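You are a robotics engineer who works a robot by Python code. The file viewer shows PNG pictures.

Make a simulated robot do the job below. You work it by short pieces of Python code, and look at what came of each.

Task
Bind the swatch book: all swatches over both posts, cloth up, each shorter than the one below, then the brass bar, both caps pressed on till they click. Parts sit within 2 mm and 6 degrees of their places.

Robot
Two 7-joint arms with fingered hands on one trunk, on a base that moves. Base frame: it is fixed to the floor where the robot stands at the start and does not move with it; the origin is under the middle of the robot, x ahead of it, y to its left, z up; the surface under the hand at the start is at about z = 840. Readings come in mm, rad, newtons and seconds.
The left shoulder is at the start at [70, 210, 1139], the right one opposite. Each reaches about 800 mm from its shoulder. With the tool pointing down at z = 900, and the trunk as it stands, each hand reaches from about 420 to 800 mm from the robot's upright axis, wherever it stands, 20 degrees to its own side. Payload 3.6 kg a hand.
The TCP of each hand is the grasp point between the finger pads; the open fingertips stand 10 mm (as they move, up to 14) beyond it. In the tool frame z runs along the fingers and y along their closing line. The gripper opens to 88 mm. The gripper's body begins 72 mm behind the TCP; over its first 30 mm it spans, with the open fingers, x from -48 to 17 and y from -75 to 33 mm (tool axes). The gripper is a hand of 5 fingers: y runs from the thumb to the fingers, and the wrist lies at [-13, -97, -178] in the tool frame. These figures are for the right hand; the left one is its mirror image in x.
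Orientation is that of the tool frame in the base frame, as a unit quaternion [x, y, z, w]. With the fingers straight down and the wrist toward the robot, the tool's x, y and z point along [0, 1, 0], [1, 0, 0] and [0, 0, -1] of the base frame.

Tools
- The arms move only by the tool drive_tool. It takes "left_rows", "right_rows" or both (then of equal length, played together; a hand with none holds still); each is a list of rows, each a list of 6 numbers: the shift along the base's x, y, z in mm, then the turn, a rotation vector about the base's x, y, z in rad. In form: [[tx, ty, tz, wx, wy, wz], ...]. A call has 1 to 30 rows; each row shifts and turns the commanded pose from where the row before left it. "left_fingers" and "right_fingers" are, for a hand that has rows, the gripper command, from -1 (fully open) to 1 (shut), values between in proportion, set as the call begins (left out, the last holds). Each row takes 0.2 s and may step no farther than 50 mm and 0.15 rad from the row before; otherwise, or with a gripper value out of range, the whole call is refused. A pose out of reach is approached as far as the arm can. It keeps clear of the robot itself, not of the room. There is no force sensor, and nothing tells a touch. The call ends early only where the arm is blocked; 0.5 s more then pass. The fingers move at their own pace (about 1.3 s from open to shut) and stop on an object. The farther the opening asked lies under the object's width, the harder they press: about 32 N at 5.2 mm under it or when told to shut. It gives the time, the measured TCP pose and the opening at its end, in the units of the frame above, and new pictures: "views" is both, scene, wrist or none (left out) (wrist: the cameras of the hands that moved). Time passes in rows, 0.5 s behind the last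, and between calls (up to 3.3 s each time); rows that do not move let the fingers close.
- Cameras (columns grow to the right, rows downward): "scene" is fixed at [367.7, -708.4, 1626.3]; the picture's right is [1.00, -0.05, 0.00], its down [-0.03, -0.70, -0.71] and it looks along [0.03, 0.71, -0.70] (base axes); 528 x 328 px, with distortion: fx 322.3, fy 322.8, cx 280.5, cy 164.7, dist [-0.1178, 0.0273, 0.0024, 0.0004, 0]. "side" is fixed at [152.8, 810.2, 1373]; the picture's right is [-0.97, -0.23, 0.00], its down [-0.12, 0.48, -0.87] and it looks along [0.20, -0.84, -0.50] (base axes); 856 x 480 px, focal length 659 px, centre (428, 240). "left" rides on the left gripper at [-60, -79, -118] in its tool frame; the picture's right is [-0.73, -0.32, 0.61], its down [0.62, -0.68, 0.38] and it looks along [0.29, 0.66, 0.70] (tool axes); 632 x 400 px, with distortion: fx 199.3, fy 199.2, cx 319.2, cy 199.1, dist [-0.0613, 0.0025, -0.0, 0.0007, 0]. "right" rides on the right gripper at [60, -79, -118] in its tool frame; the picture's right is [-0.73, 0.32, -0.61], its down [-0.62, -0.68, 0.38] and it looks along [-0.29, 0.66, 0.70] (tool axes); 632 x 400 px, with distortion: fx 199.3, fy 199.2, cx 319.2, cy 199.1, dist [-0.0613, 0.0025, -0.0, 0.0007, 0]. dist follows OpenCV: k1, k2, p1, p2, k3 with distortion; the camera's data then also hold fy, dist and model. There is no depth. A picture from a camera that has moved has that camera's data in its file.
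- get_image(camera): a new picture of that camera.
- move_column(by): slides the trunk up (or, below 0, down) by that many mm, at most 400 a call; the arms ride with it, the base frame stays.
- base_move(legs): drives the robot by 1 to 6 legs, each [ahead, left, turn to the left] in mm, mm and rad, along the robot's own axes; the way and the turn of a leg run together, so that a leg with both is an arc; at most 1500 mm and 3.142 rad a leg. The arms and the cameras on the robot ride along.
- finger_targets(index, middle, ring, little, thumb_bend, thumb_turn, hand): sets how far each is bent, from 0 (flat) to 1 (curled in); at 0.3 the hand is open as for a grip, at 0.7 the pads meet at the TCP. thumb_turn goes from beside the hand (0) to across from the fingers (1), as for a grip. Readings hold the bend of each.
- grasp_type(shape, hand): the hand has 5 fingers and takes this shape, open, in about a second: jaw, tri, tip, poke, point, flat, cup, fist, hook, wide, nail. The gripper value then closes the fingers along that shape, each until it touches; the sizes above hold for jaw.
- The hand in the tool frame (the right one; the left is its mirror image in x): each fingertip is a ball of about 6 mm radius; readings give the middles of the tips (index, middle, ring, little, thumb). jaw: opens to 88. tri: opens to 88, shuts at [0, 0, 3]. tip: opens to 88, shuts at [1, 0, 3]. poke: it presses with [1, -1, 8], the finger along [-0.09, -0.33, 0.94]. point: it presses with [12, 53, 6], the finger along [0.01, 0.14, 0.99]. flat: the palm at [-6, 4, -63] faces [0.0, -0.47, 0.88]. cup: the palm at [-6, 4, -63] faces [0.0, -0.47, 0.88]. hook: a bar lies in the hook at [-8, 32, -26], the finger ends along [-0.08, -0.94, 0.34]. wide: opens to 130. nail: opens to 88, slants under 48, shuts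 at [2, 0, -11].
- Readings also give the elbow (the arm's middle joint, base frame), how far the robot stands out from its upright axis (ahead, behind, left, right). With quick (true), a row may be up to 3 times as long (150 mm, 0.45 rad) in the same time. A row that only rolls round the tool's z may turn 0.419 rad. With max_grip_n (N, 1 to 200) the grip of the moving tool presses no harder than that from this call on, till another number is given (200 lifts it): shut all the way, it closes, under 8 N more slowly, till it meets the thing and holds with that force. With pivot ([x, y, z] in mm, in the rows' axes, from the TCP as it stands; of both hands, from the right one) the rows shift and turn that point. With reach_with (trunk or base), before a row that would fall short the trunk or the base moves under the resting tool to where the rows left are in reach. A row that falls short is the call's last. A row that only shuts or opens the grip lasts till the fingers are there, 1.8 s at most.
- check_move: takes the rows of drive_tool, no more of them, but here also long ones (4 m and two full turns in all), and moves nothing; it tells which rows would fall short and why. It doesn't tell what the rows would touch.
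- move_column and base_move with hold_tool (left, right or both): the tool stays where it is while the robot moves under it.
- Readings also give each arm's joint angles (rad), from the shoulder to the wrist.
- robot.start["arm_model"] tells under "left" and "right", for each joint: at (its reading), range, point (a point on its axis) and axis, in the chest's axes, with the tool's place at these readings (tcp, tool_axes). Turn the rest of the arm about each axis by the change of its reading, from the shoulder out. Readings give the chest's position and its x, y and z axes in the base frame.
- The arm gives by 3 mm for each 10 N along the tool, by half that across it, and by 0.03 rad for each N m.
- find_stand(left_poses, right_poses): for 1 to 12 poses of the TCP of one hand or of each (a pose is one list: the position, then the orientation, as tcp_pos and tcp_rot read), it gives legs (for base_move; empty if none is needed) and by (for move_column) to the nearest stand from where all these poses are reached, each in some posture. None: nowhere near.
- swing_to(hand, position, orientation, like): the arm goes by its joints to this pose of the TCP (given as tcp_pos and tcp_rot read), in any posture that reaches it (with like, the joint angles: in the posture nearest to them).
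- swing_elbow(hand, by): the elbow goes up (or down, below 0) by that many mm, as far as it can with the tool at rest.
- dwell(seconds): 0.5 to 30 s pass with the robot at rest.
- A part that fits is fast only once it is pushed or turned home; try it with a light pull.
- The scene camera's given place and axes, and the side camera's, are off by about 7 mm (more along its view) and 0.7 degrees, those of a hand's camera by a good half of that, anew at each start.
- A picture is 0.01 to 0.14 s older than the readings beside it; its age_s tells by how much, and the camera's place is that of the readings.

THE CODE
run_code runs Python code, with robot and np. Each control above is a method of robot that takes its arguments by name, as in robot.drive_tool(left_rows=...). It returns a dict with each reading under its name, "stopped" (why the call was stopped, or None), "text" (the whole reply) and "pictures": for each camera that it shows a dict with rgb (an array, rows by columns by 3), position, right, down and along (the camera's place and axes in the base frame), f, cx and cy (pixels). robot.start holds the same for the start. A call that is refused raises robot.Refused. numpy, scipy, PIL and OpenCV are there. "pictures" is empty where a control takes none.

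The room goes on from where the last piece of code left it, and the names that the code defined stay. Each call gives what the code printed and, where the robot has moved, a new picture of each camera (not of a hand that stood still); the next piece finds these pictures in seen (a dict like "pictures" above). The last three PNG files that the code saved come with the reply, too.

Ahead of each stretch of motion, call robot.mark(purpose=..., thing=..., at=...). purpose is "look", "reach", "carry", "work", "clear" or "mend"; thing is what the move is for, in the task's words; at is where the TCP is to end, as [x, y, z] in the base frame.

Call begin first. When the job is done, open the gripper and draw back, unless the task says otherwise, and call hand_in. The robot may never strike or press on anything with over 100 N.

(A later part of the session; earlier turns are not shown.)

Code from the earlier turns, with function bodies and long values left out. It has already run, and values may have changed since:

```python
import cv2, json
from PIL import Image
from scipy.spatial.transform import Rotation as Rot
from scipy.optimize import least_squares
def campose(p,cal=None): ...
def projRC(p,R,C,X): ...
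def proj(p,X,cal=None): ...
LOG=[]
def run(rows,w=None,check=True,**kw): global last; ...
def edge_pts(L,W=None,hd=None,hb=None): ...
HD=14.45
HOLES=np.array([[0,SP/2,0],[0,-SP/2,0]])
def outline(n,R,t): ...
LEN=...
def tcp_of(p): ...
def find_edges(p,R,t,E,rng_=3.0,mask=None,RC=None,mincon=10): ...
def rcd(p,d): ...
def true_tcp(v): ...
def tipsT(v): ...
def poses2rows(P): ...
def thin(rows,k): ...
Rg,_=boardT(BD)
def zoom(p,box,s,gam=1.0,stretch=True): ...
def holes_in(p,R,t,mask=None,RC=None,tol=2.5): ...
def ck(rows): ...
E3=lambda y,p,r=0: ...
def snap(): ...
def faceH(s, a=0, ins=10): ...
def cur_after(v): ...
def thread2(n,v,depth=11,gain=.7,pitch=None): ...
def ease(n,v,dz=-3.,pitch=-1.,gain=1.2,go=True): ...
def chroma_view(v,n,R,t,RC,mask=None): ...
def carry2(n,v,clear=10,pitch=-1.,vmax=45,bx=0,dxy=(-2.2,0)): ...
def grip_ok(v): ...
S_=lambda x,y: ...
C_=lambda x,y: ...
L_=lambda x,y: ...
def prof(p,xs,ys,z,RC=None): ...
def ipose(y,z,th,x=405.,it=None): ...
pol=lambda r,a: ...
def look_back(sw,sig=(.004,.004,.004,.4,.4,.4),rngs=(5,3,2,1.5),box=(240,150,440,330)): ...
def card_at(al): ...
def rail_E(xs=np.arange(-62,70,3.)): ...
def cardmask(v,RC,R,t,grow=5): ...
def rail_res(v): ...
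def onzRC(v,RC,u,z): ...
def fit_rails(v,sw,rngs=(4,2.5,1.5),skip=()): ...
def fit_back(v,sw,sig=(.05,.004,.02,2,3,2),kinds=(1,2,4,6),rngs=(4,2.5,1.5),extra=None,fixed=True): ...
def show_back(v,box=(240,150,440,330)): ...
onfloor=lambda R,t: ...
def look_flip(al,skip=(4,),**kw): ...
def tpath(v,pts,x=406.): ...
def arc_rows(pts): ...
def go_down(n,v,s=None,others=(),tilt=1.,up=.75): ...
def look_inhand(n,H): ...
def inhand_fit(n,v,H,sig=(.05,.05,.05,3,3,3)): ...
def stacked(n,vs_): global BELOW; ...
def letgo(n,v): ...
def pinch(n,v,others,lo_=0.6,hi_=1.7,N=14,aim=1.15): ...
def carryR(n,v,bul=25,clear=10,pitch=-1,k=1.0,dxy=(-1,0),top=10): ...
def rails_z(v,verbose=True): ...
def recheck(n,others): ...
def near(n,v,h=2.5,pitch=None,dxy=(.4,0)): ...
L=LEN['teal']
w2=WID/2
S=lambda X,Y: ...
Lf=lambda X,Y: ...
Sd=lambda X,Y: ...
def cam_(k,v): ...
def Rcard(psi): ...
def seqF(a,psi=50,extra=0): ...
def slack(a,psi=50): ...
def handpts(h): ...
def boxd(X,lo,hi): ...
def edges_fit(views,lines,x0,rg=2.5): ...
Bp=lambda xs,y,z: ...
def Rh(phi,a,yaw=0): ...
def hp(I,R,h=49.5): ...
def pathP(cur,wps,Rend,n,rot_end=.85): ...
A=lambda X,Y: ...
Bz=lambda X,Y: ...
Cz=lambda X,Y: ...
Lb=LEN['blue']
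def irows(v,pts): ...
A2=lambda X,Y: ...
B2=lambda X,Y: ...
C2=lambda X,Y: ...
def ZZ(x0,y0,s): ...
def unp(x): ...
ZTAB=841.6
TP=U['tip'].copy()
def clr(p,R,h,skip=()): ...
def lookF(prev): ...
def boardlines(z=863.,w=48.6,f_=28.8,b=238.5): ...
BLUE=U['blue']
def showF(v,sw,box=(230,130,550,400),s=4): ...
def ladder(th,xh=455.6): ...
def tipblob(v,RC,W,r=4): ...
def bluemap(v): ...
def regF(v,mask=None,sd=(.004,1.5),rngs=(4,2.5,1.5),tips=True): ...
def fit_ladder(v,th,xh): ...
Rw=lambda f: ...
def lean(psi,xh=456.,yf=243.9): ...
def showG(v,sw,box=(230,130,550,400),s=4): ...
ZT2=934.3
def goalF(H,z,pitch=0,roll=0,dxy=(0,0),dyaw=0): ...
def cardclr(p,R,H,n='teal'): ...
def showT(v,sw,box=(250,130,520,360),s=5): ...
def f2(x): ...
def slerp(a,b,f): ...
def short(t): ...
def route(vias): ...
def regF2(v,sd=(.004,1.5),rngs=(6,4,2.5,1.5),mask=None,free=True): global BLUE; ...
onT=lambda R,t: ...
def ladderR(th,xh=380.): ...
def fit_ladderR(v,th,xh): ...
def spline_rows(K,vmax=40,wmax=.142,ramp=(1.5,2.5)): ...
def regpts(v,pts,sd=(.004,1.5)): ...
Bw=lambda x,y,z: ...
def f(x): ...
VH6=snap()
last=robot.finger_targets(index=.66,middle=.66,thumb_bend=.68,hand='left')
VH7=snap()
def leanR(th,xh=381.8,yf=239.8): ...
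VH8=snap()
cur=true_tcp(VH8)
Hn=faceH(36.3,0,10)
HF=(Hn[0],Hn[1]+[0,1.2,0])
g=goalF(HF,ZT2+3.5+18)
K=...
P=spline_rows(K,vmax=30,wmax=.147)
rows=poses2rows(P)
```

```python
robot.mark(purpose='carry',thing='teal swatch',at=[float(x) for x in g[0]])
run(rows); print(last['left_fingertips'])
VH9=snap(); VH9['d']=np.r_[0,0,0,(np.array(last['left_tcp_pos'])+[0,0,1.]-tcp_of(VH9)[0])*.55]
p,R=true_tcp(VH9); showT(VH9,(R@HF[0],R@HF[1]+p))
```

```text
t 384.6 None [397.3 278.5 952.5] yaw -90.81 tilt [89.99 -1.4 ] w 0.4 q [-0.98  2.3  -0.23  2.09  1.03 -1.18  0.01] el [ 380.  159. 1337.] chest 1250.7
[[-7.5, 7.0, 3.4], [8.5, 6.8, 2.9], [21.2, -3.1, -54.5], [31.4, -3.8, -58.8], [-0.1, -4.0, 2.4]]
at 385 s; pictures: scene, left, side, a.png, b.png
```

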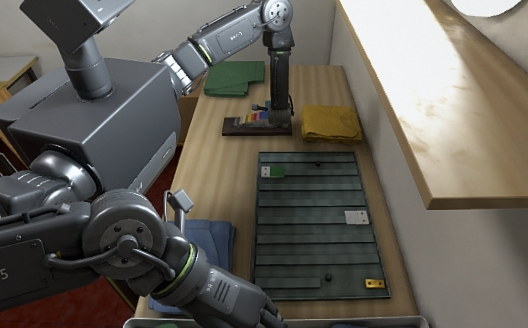

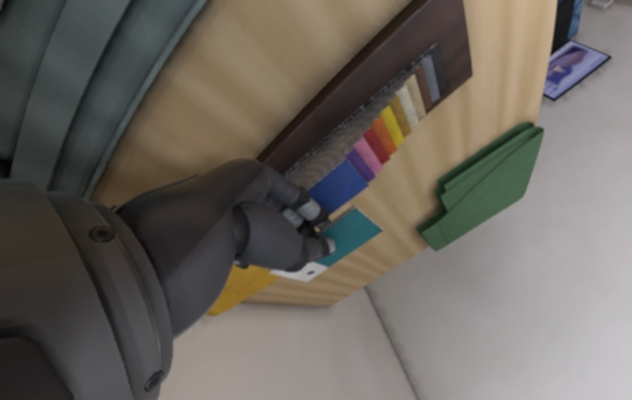

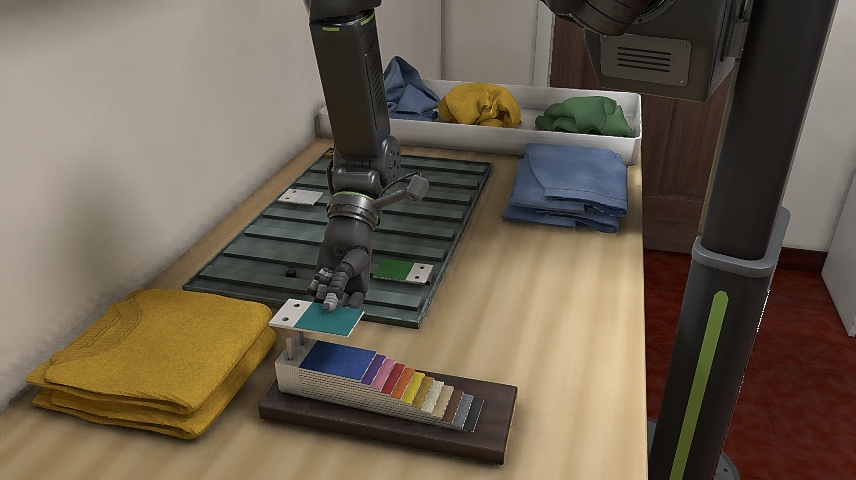

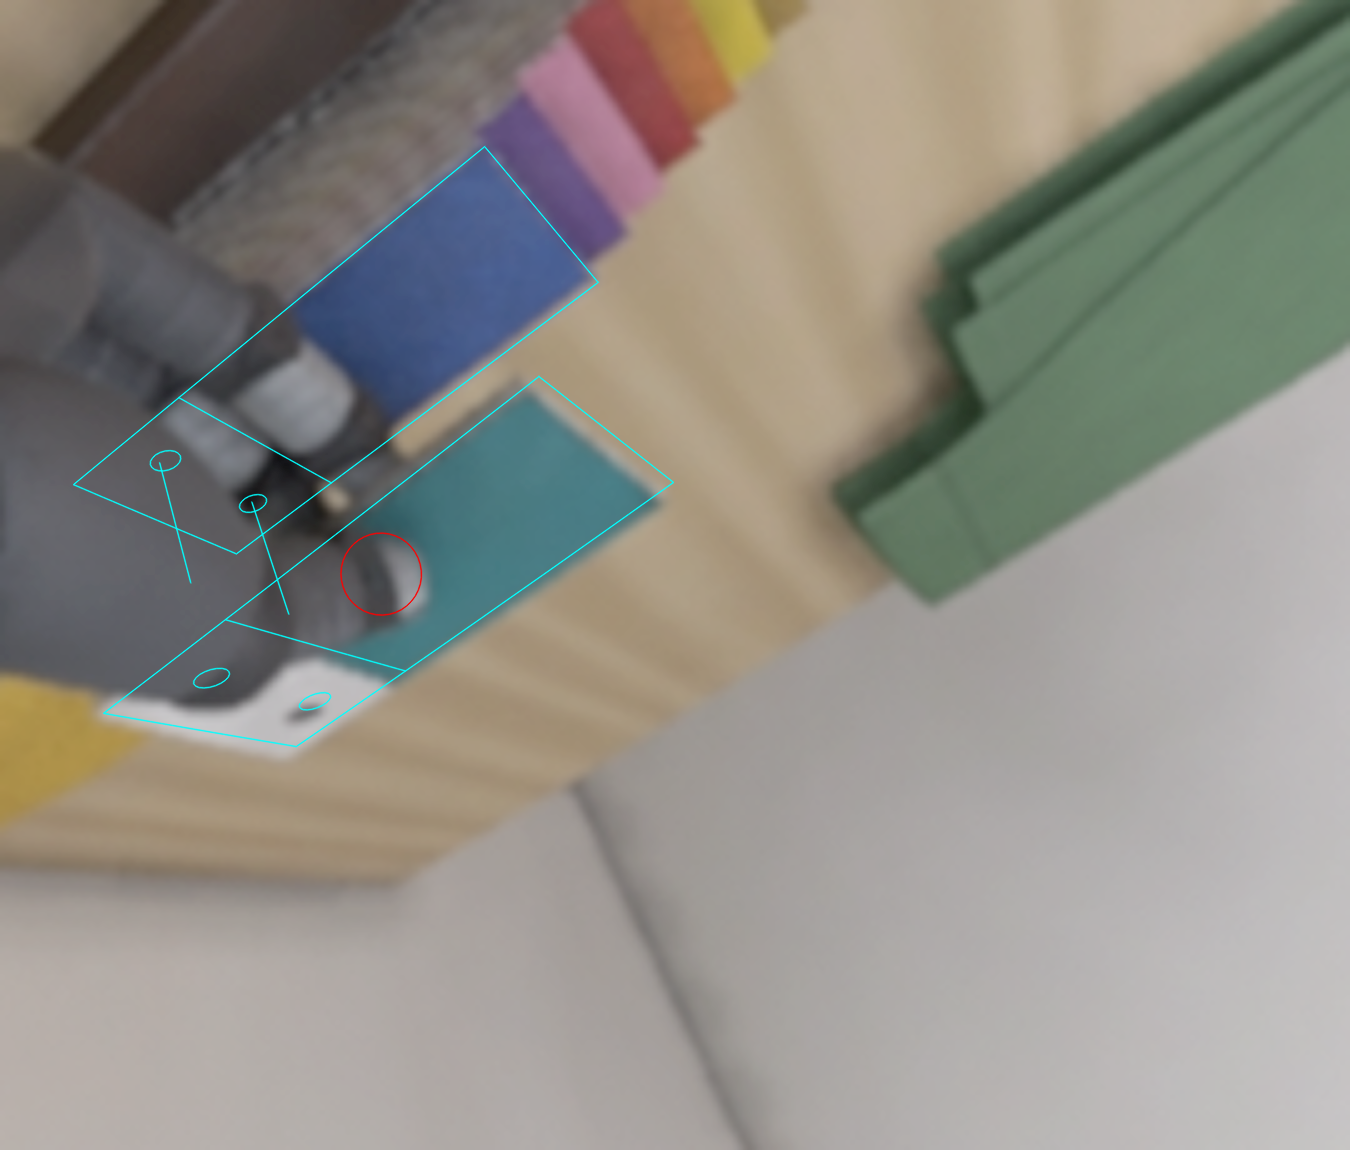

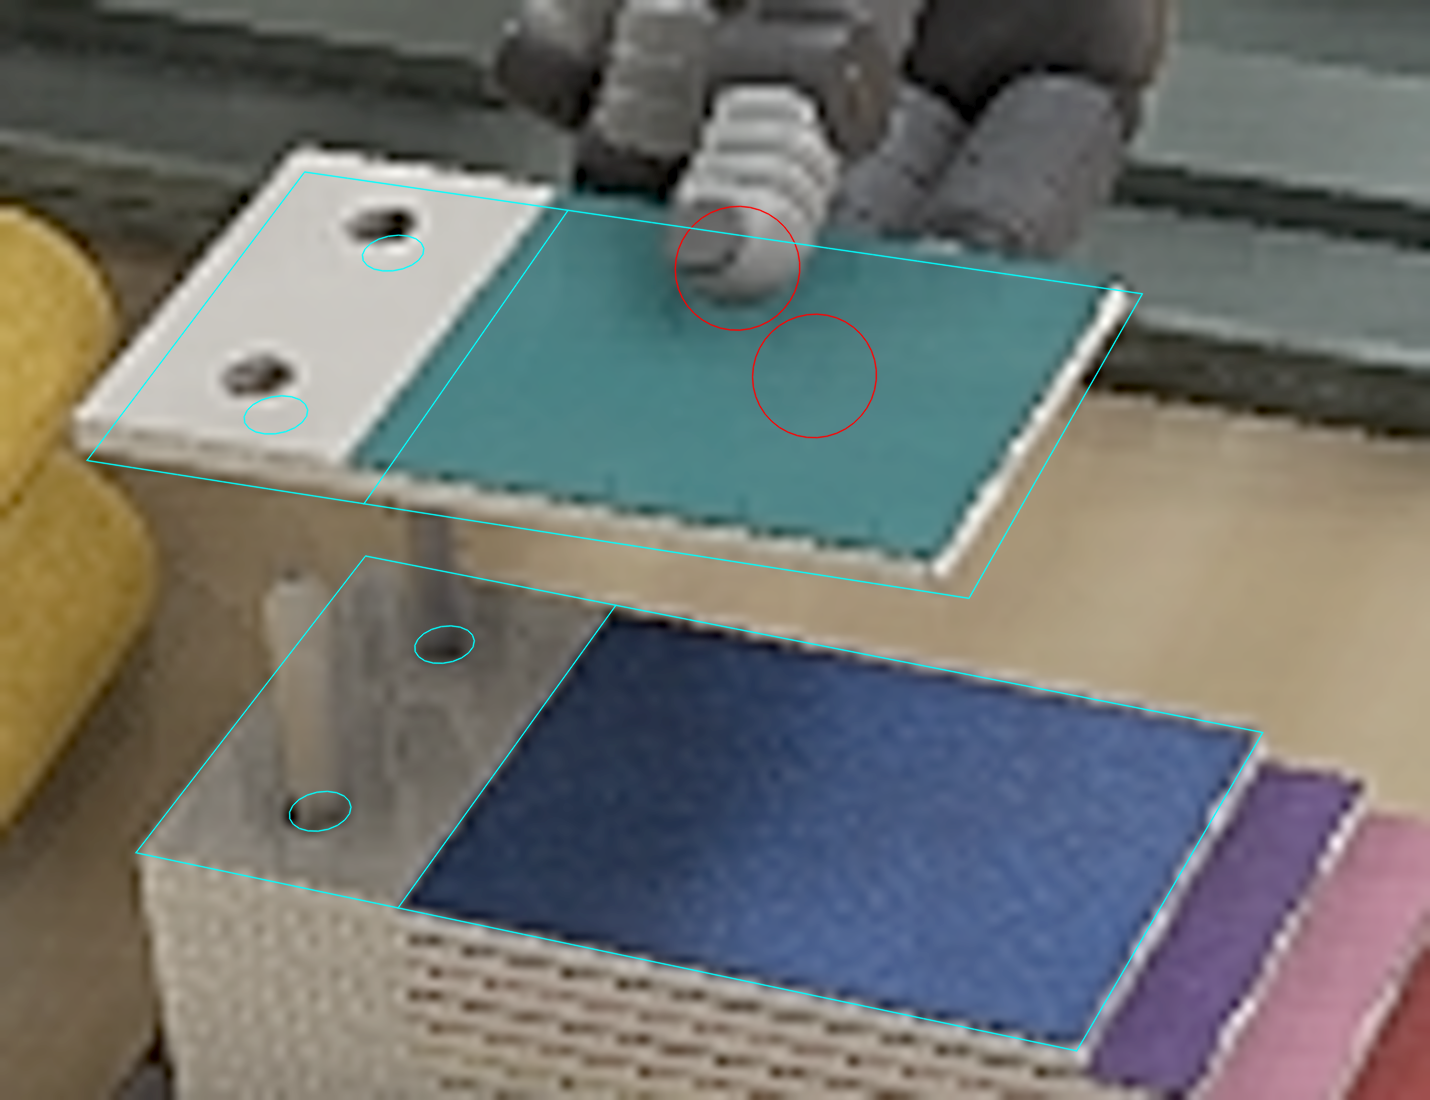

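```python
MT=np.zeros((400,632),np.uint8); cv2.fillPoly(MT,[np.array([(0,176),(115,204),(200,168),(245,154),(277,168),(308,186),(333,221),(326,230),(338,240),(338,255),(322,263),(305,264),(300,274),(285,274),(240,270),(227,277),(212,312),(177,342),(167,400),(0,400)])],1)
def tealmap(v):
    q=dict(v); a=v['avg']; b=np.clip((a[...,1]-a[...,0])/(a.sum(-1)+20)*700+40,0,255); q['avg']=np.repeat(b[...,None],3,-1); return q
def fitT(v,H,rngs=(5,3,2,1.5,1.5),sig=(.05,.05,.05,3,3,3),n='teal'):
    vs=v['vs']; d0=v['d'].copy(); p,R=true_tcp(v); R0,t0=R@H[0],R@H[1]+p; B0=BLUE
    sg=np.r_[sig,[.004]*3,[1.5]*3,.01,.3,.3]; x0=np.r_[np.zeros(6),d0,0,0,0]; x=x0.copy()
    cp=lambda x:(Rot.from_rotvec(x[:3]).as_matrix()@R0,p+Rot.from_rotvec(x[:3]).as_matrix()@(t0-p)+x[3:6])
    bp=lambda x:(Rot.from_rotvec([0,0,x[12]]).as_matrix()@B0[0],B0[1]+[x[13],x[14],0])
    RS=campose(vs); ms=np.zeros(vs['rgb'].shape[:2],np.uint8); T=tipsT(v)
    cv2.line(ms,tuple(int(c) for c in proj(vs,T[4])),tuple(int(c) for c in proj(vs,T[4]+[0,-20,20])),1,20)
    E=edge_pts(LEN[n]); EB=edge_pts(Lb); EB=EB[np.isin(EB[:,4],(0,1,3,4))]
    for k_,rg in enumerate(rngs):
        D=[]; RC=rcd(v,x[6:12]); Rs,ts=cp(x)
        for vw_,C_,mk,w in ((v,RC,MT,.45),(vs,RS,ms,.6)):
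            uv,nn,con,nr=find_edges(vw_,Rs,ts,E,rg,mk,C_,12); u2,_,c2,_=find_edges(tealmap(vw_),Rs,ts,E,rg,mk,C_,20); cl=np.isin(E[:,4],(0,1,4)); uv[cl&nr]=u2[cl&nr]
            ok=np.isfinite(uv[:,0])&~(nr&~cl&(E[:,4]!=3)); D.append((vw_,cp,np.c_[E[ok,:2],np.zeros(ok.sum())],uv[ok],nn[ok],np.where(nr[ok]&cl[ok],2*w,w*1.3)))
            mb=mk.copy(); Pc=np.vstack(outline(n,Rs,ts)[:4]); cv2.fillPoly(mb,[cv2.convexHull(projRC(vw_,*C_,np.vstack([Pc,Pc-[0,0,4]])).astype(np.float32)).astype(np.int32)],1); mb=cv2.dilate(mb,np.ones((3,3),np.uint8))
            uv,nn,con,nr=find_edges(bluemap(vw_),*bp(x),EB,min(rg,3),mb,C_,25); u2,_,_,_=find_edges(vw_,*bp(x),EB,min(rg,3),mb,C_,10); uv[EB[:,4]==4]=u2[EB[:,4]==4]
            ok=np.isfinite(uv[:,0]); D.append((vw_,bp,np.c_[EB[ok,:2],np.zeros(ok.sum())],uv[ok],nn[ok],np.full(ok.sum(),w*2)))
        HS=[(vs,i,u) for i,u in holes_in(vs,Rs,ts,ms,RS,rg)]+[(v,i,u) for i,u in holes_in(v,Rs,ts,MT,RC,rg)] if k_ else []
        def f(x):
            C=lambda w_:rcd(v,x[6:12]) if w_ is v else RS; r=[]
            for w_,ps,X,uv,nn,s in D: R_,t_=ps(x); r.append(((projRC(w_,*C(w_),X@R_.T+t_)-uv)*nn).sum(1)/s)
            R_,t_=cp(x)
            for w_,i,u in HS: r.append((projRC(w_,*C(w_),R_@HOLES[i]+t_)-u)/.25)
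            r=np.concatenate(r); c=max(1,rg/1.5); return np.r_[(x-x0)/sg,np.sign(r)*c*np.sqrt(np.log1p((r/c)**2))]
        so=least_squares(f,x,x_scale=sg); x=so.x
    v['d']=x[6:12].copy(); Rs,ts=cp(x); v['sw']=(Rs,ts); p,R=true_tcp(v); v['H']=(R.T@Rs,R.T@(ts-p)); v['blue']=bp(x); sd=np.sqrt(np.diag(np.linalg.inv(so.jac.T@so.jac)))
    e=Rot.from_matrix(Rg.T@Rs).as_euler('ZYX',degrees=True); c=ts-Rs[:,2]*1.75
    print('off posts',(c[:2]-TP[:2]).round(2),'underside over tips %.1f'%(ts[2]-3.5-TP[2]),'yaw %.2f head up %.2f roll %.2f'%(e[0],-e[1],e[2]),'sd',np.r_[np.degrees(sd[:3]),sd[3:6]].round(2)); print('  d',np.degrees(x[6:9]).round(2),x[9:12].round(2),'tcp',p.round(1),'in card',((p-ts)@Rs).round(1),[len(d[2]) for d in D],len(HS),'blue',np.r_[np.degrees(x[12]),x[13:]].round(2))
fitT(VH9,HF); showT(VH9,VH9['sw'])
```

```text
off posts [ 2.01 -2.96] underside over tips 17.7 yaw -0.69 head up -0.51 roll 1.95 sd [0.31 0.2  0.3  0.2  0.31 0.25]
  d [ 0.2  -0.18 -0.27] [ 0.27 -1.31  2.32] tcp [395.7 277.3 954.3] in card [-39.  -16.8  -0.6] [68, 47, 101, 86] 3 blue [ 0.01 -0.28  0.02]
at 385 s; pictures: a.png, b.png
```

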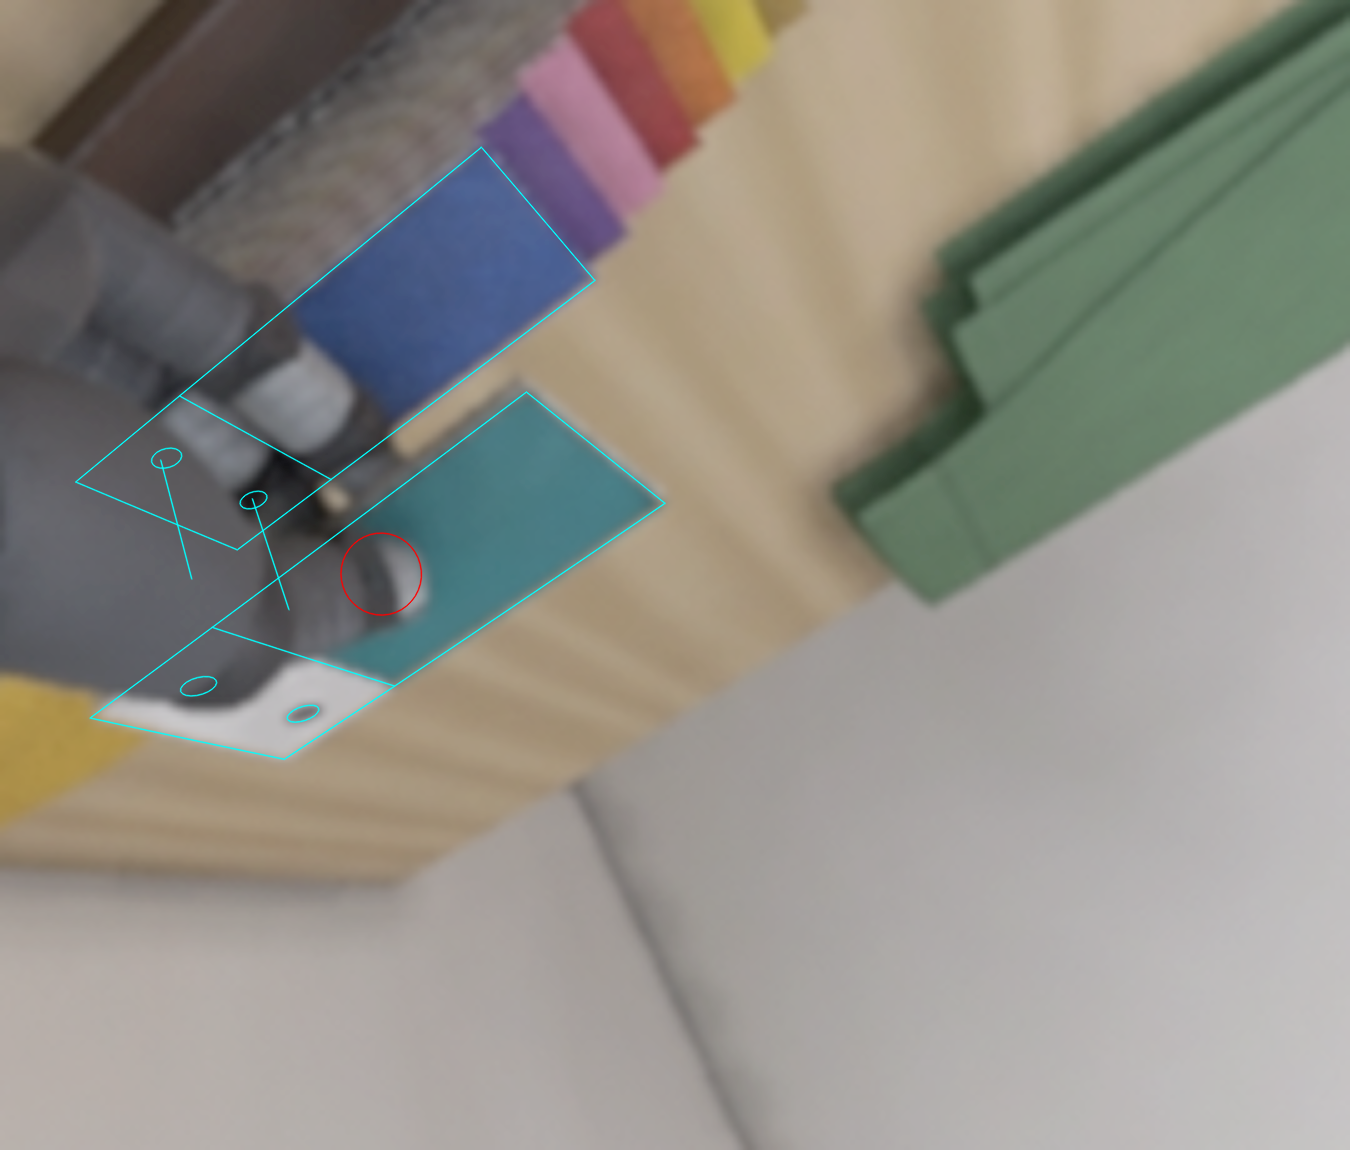

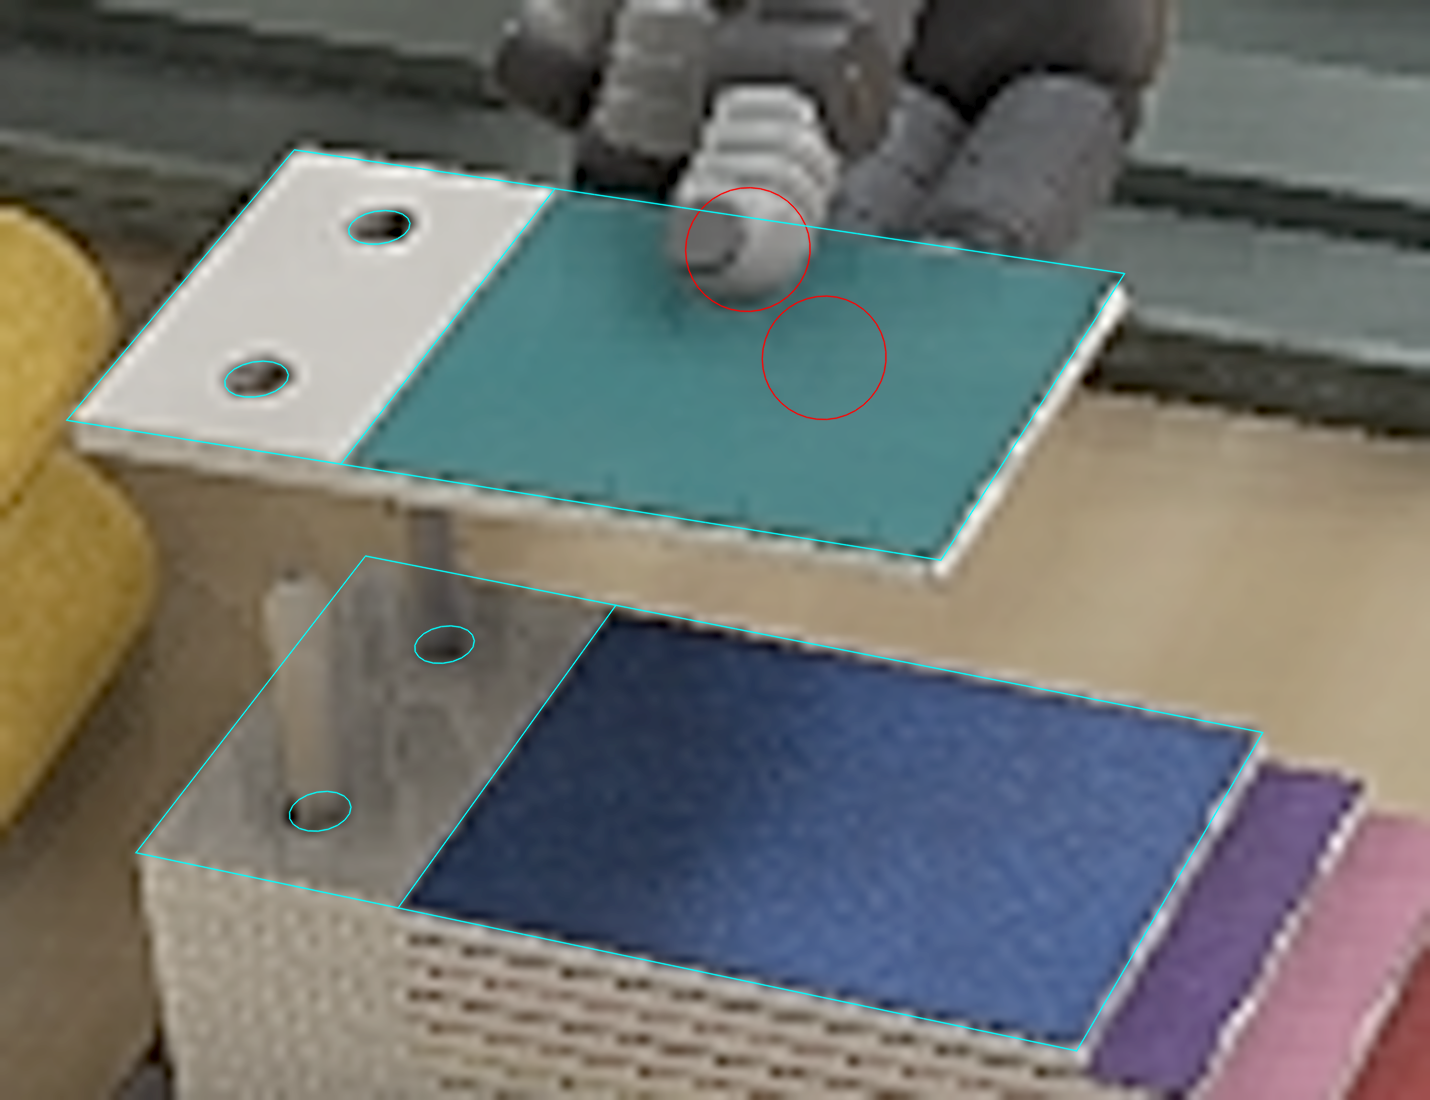

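```python
AIMF=np.array([433.1,295.95])
def nearF(v,h,pitch=-2.5,roll=0,dxy=(0,0),fr=(.3,.4,.3),go=True):
    cur=true_tcp(v); g=goalF(v['H'],TP[2]+3.5+h,pitch=pitch,roll=roll,dxy=dxy); d=g[0]-cur[0]; w=Rot.from_matrix(g[1]@cur[1].T).as_rotvec(); print('move',d.round(2),np.degrees(w).round(2))
    lat=np.zeros(len(fr)); lat[:2]=(.6,.4) if len(fr)>1 else 1
    rows=[[float(x) for x in np.r_[d[0]*l,d[1]*l,d[2]*f,w*l]] for f,l in zip(fr,lat)]
    if not go: return rows
    run(rows); print(last['left_fingertips'])
    u=snap(); u['d']=np.r_[v['d'][:3],(v['d'][3:]+np.array(last['left_tcp_pos'])+[0,0,1.]-tcp_of(u)[0])/2]; fitT(u,v['H'],rngs=(4,2.5,1.5,1.5)); showT(u,u['sw']); return u
VH10=nearF(VH9,2.5)
```

```text
move [ -1.95   2.62 -13.27] [-1.89  2.04  0.74]
t 385.5 None [394.3 281.1 939.6] yaw -92.23 tilt [88.05 -0.57] w 0.4 q [-1.02  2.28 -0.21  2.05  1.05 -1.14 -0.04] el [ 381.  165. 1329.] chest 1250.7
[[-7.2, 5.7, 2.4], [8.5, 6.8, 2.9], [21.2, -3.1, -54.5], [31.4, -3.8, -58.8], [-0.1, -4.0, 2.4]]
off posts [ 0.06 -0.12] underside over tips 2.2 yaw -0.50 head up -2.42 roll 0.36 sd [0.32 0.21 0.3  0.19 0.31 0.26]
  d [ 0.24 -0.19 -0.42] [-0.74 -1.64  1.62] tcp [393.8 280.1 940.5] in card [-39.1 -16.8  -0.6] [68, 35, 101, 65] 3 blue [ 0.08 -0.26 -0.18]
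at 386 s; pictures: scene, left, side, a.png, b.png
```

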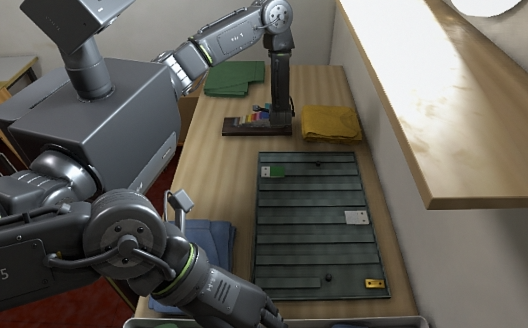

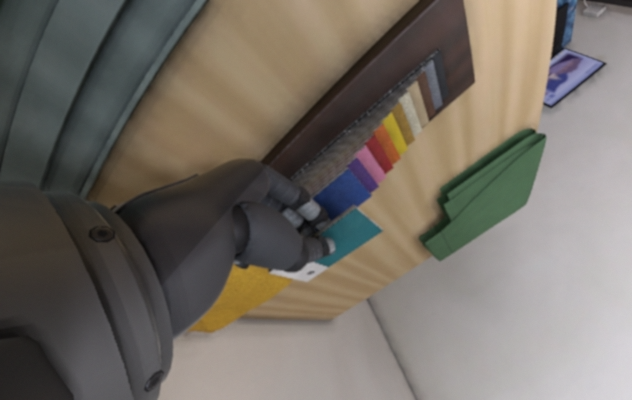

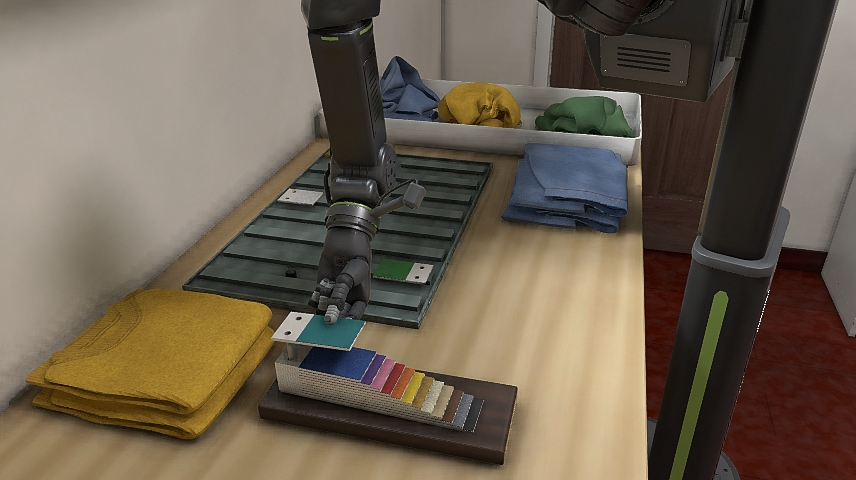

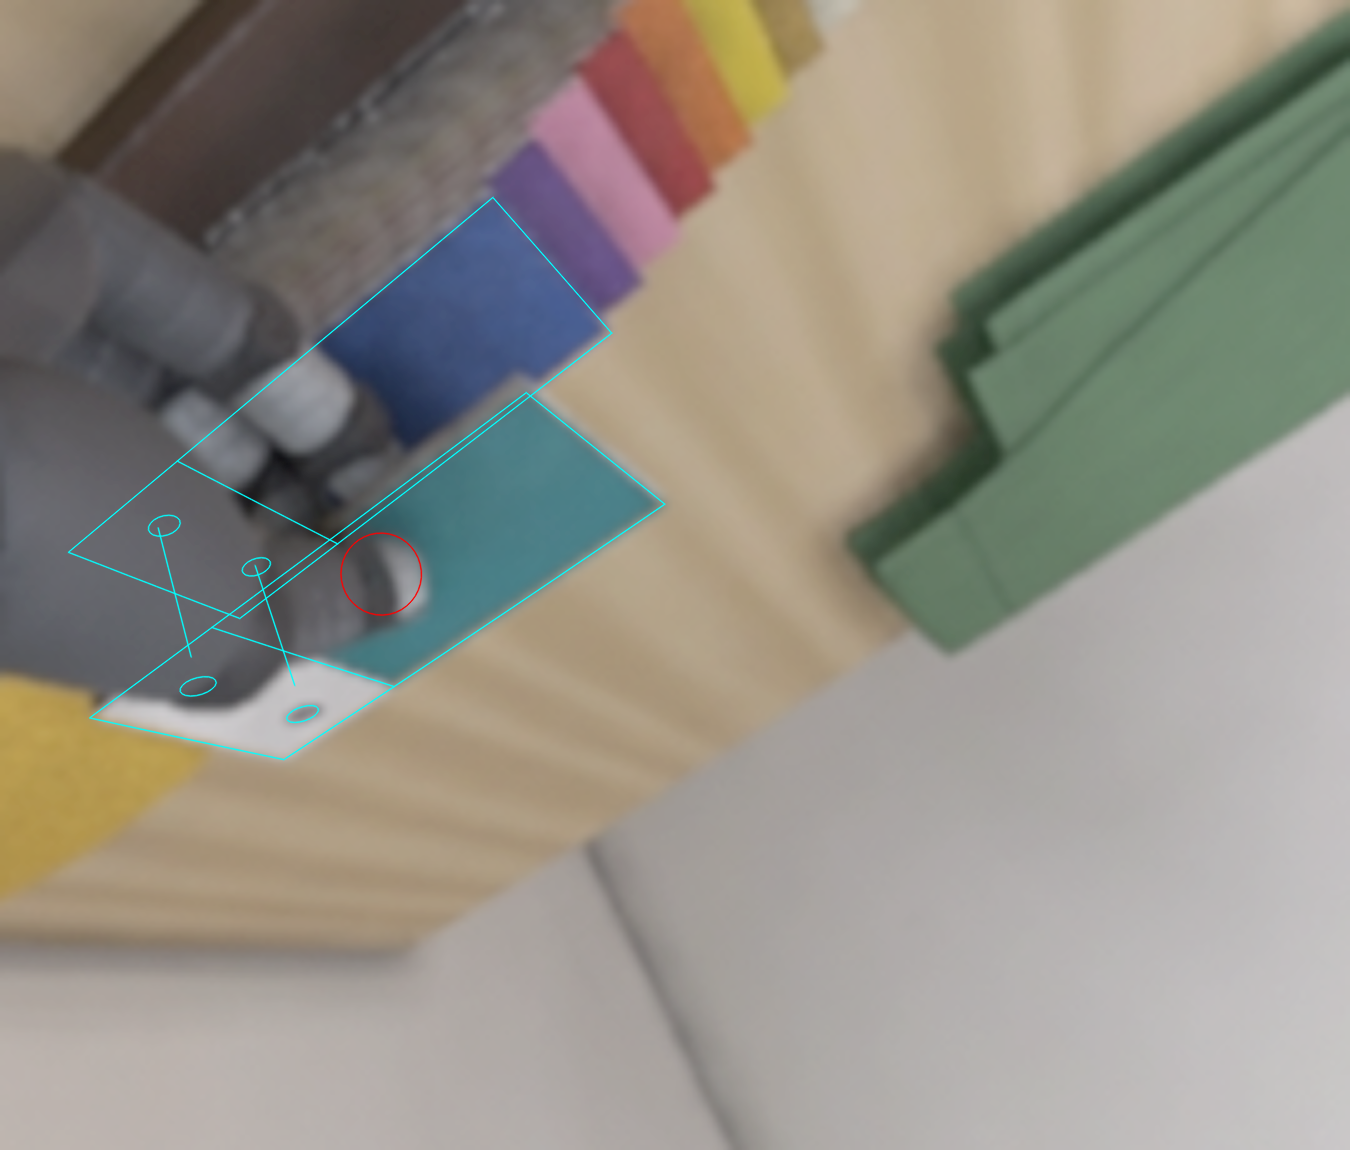

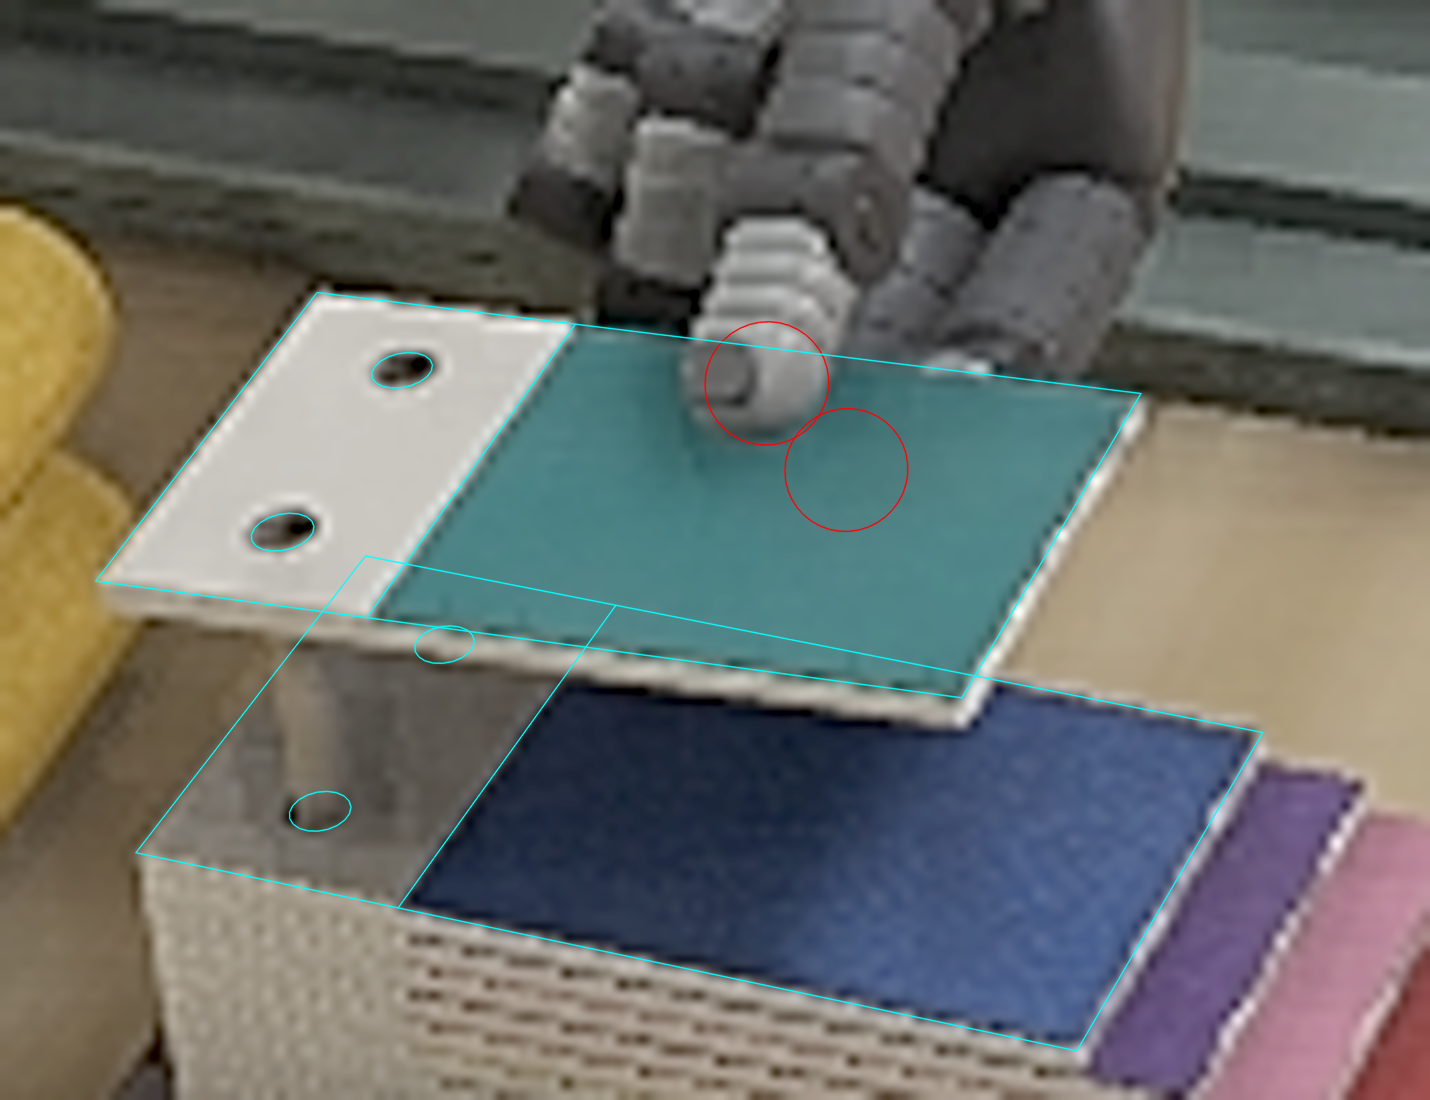

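```python
run([[-.1,.15,-2.5,0,0,0],[0,.05,-3,0,0,0],[0,0,-3.5,0,0,0],[0,0,-3,0,0,0]]); print(last['left_fingertips'])
v=VH10; VH11=snap(); VH11['d']=np.r_[v['d'][:3],(v['d'][3:]+np.array(last['left_tcp_pos'])+[0,0,1.]-tcp_of(VH11)[0])/2]; fitT(VH11,v['H'],rngs=(4,2.5,1.5,1.5)); showT(VH11,VH11['sw'])
```

```text
t 386.9 None [395.  280.6 928.5] yaw -92.23 tilt [88.05 -0.7 ] w 0.1 q [-1.07  2.27 -0.17  2.03  1.04 -1.14 -0.03] el [ 384.  165. 1317.] chest 1249.9
[[-8.8, 7.5, 3.4], [8.1, 5.1, 1.8], [21.2, -3.1, -54.5], [31.4, -4.6, -59.5], [-1.9, 1.0, 0.3]]
off posts [0.   0.96] underside over tips -7.3 yaw 1.79 head up -0.55 roll 2.81 sd [0.69 0.39 0.58 0.31 0.55 0.49]
  d [ 0.28 -0.16 -0.27] [-0.18 -2.17  2.02] tcp [393.9 278.3 930.6] in card [-39.6 -18.    1.1] [34, 34, 64, 58] 0 blue [ 0.02 -0.03 -0.11]
at 387 s; pictures: scene, left, side, a.png, b.png
```

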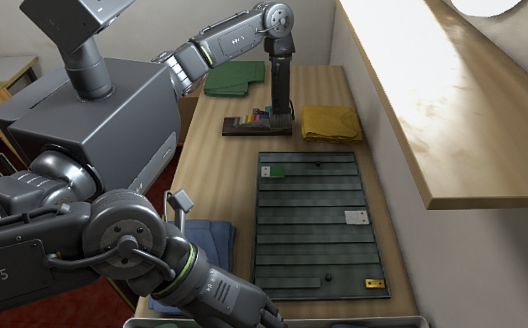

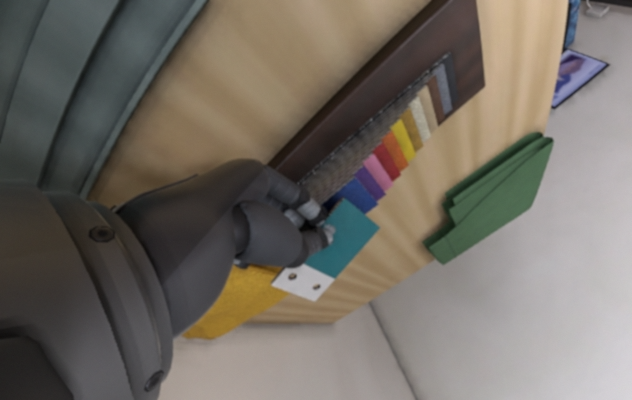

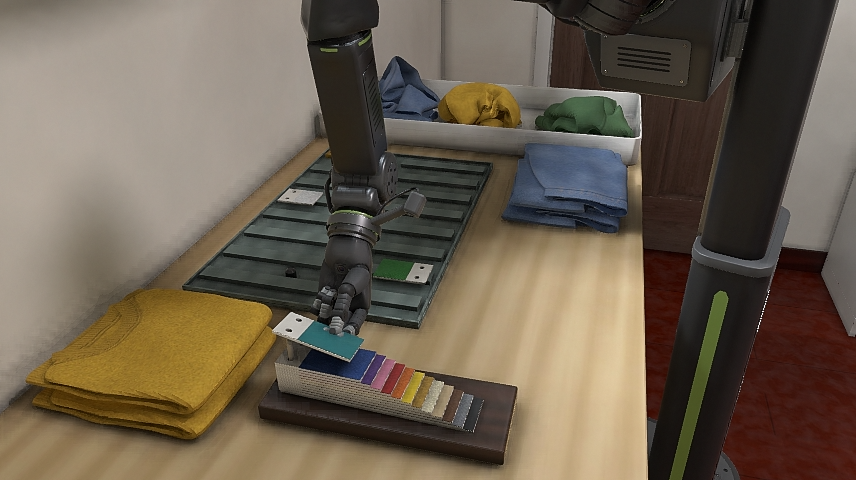

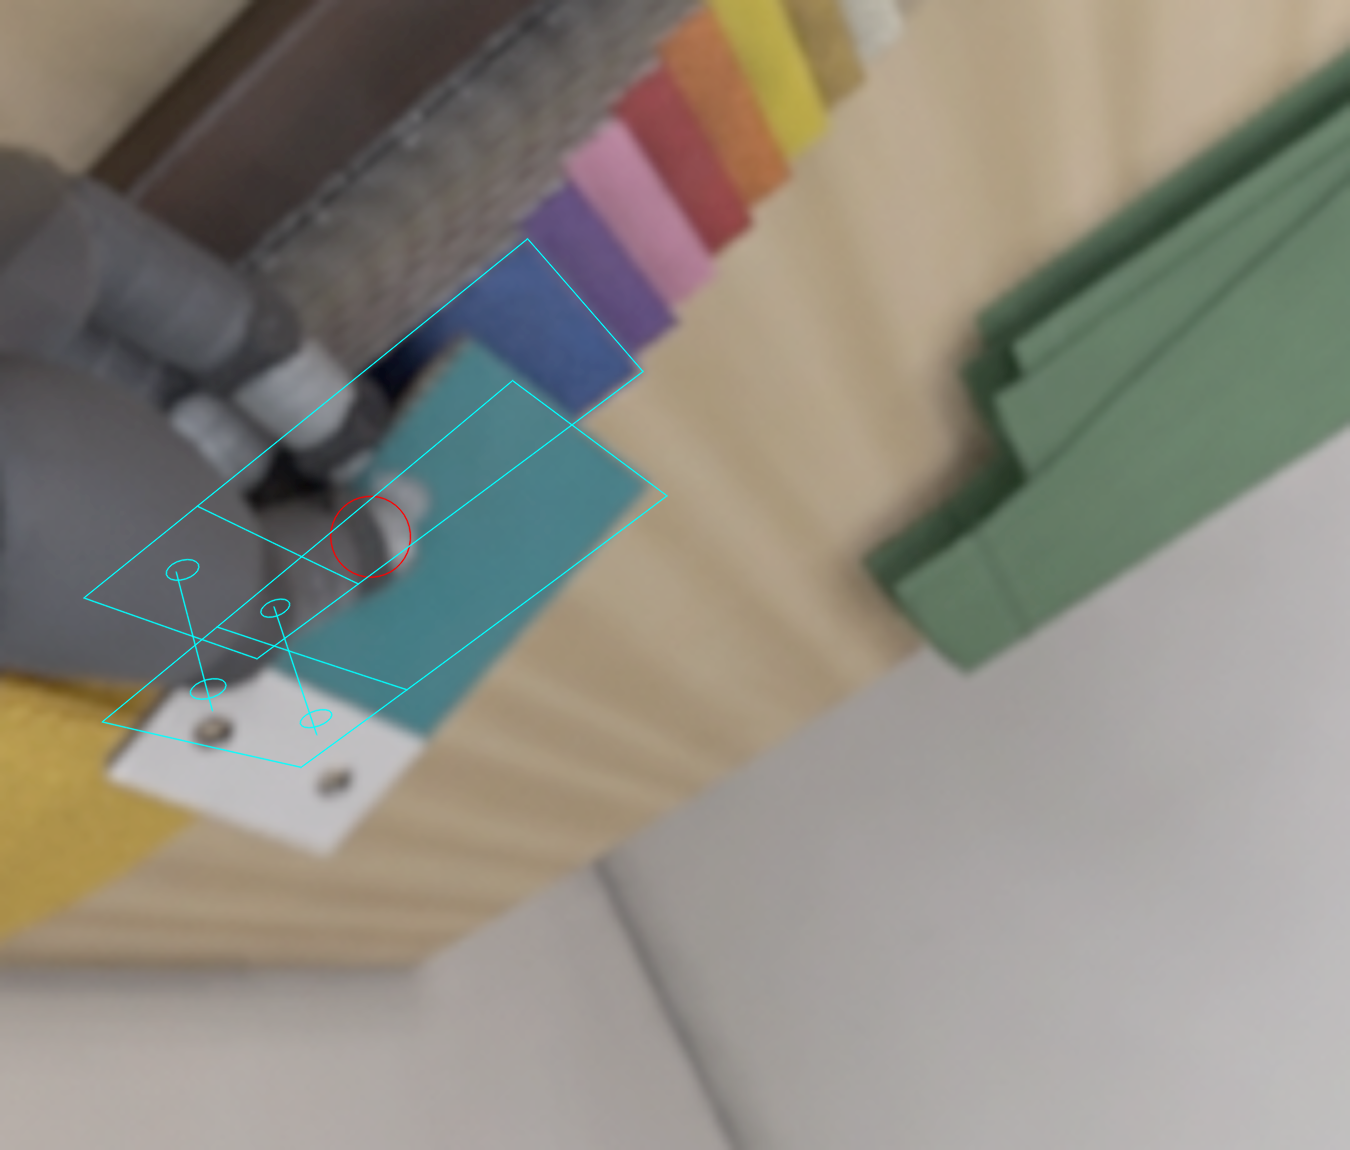

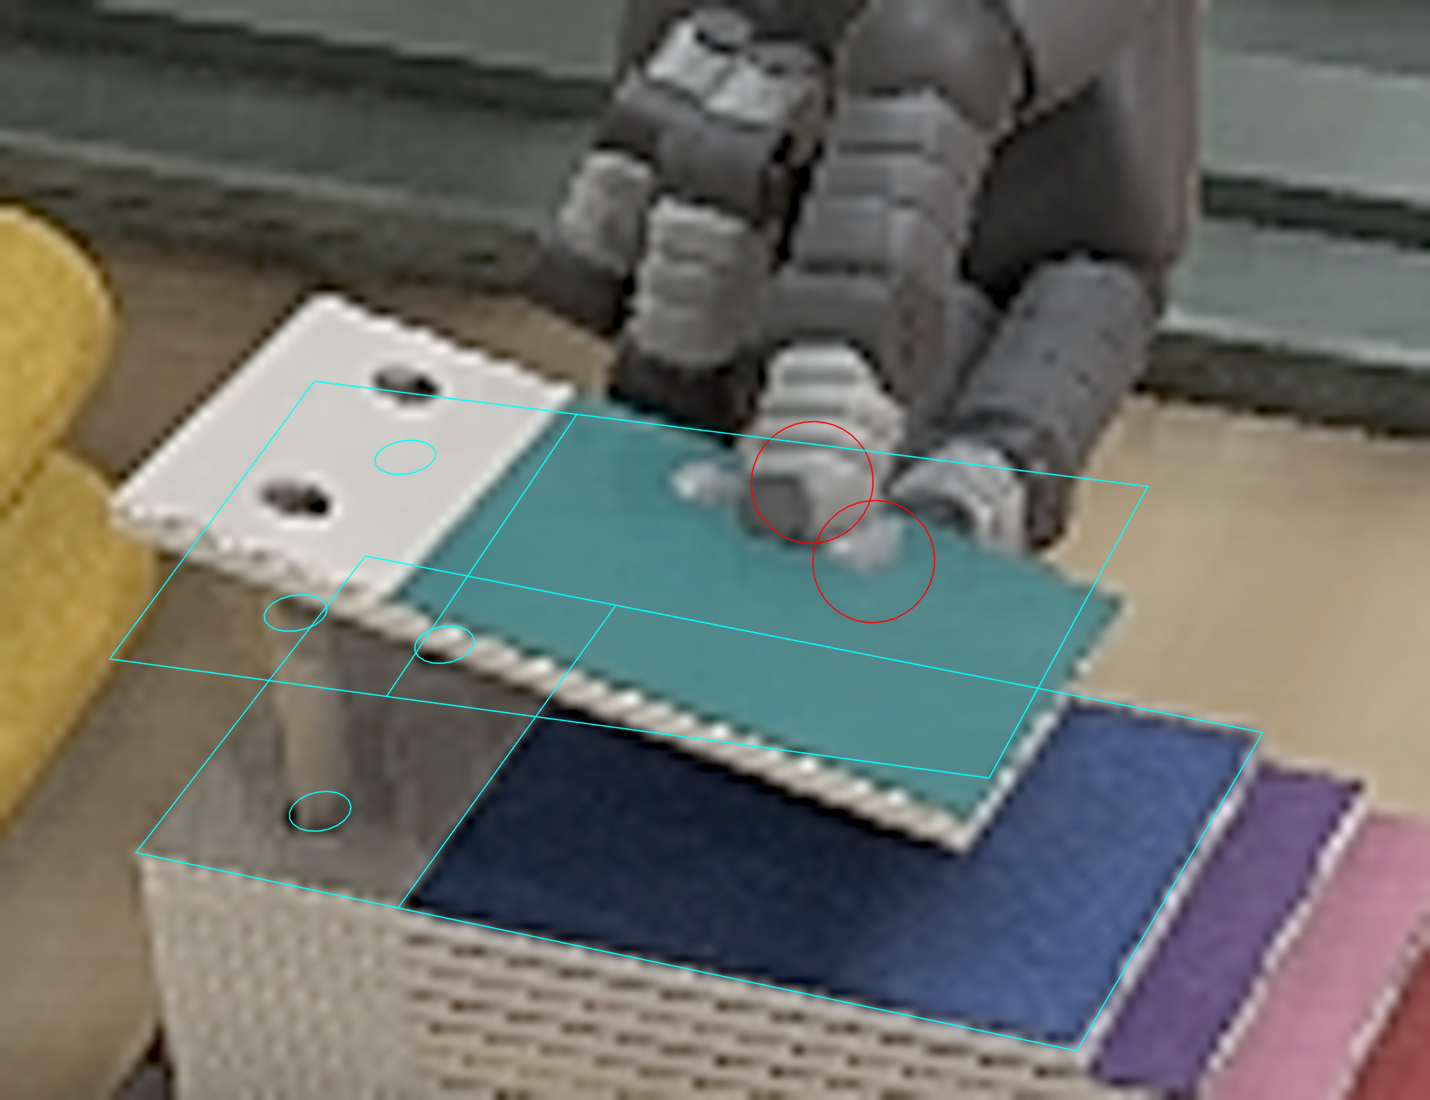

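```python
VH12=snap(); VH12['d']=VH11['d'].copy()
print(np.abs(VH12['avg']-VH11['avg'])[195:305,265:385].mean())
Image.fromarray(zoom(VH12,(265,225,355,305),14,.9)).save('c.png')
p,R=true_tcp(VH12); R0_=Rg@E3(0,13,10); t0_=np.array([432,295,941.]); H0=(R.T@R0_,R.T@(t0_-p))
ZS=ZZ(262,285,11); ZW=ZZ(250,130,5)
pts=[('s',HOLES[1],ZS(405,385)),('s',HOLES[0],ZS(295,497)),('s',(HD,-w2,0),ZS(327,290)),('s',(HD,w2,0),ZS(105,503)),('s',(HD-L,-w2,0),ZS(1128,598)),('s',(HD-L,w2,0),ZS(965,822)),('l',HOLES[1],ZW(212,731)),('l',HOLES[0],ZW(334,781)),('l',(HD,w2,0),ZW(328,857)),('l',(HD,-w2,0),ZW(105,773)),('l',(HD-L,-w2,0),ZW(466,338)),('l',(HD-L,w2,0),ZW(652,482))]
def f(x):
    R_=Rg@E3(*x[:3]); return np.concatenate([projRC(cam_(k,VH12)[0],*cam_(k,VH12)[1],R_@np.array(X,float)+x[3:])-u for k,X,u in pts])
so=least_squares(f,[0,13,10,432,295,941.]); print(so.x,so.fun.round(1)); Rs,ts=Rg@E3(*so.x[:3]),so.x[3:]
fitT(VH12,(R.T@Rs,R.T@(ts-p)),rngs=(2.5,2,1.5,1.5)); showT(VH12,VH12['sw']); Rs,ts=VH12['sw']
for i in (0,1): print('hole',i,'underside',(Rs@(HOLES[i]+[0,0,-3.5])+ts).round(2),'post',(TP+Rg@HOLES[i]).round(2))
print('tips in card',((tipsT(VH12)[[0,1,4]]-ts)@Rs).round(1))
```

```text
3.115101
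[ -0.71  14.31  13.3  432.89 295.17 940.38] [-0.2  0.  -0.1 -0.  -1.2  0.3  0.3 -1.1 -0.1  0.1  0.7 -0.2  0.6 -0.1 -0.1 -0.2 -0.6 -0.5  0.2  0.3  0.8 -0.3 -0.8  0.2]
off posts [-0.22 -0.24] underside over tips 2.8 yaw -0.87 head up 13.96 roll 12.93 sd [0.31 0.23 0.25 0.18 0.3  0.26]
  d [ 0.23 -0.02 -0.27] [-0.35 -1.75  1.17] tcp [393.7 278.7 929.7] in card [-39.7 -17.7   3.1] [89, 34, 102, 60] 3 blue [ 0.24 -0.1  -0.12]
hole 0 underside [433.27 309.12 939.81] post [433.6  309.31 933.85]
hole 1 underside [433.76 282.84 933.96] post [433.02 282.39 933.85]
tips in card [[-50.3 -15.9  -2.3]
 [-33.3 -17.5  -4.2]
 [-41.8 -17.6   2.6]]
at 387 s; pictures: c.png, a.png, b.png
```

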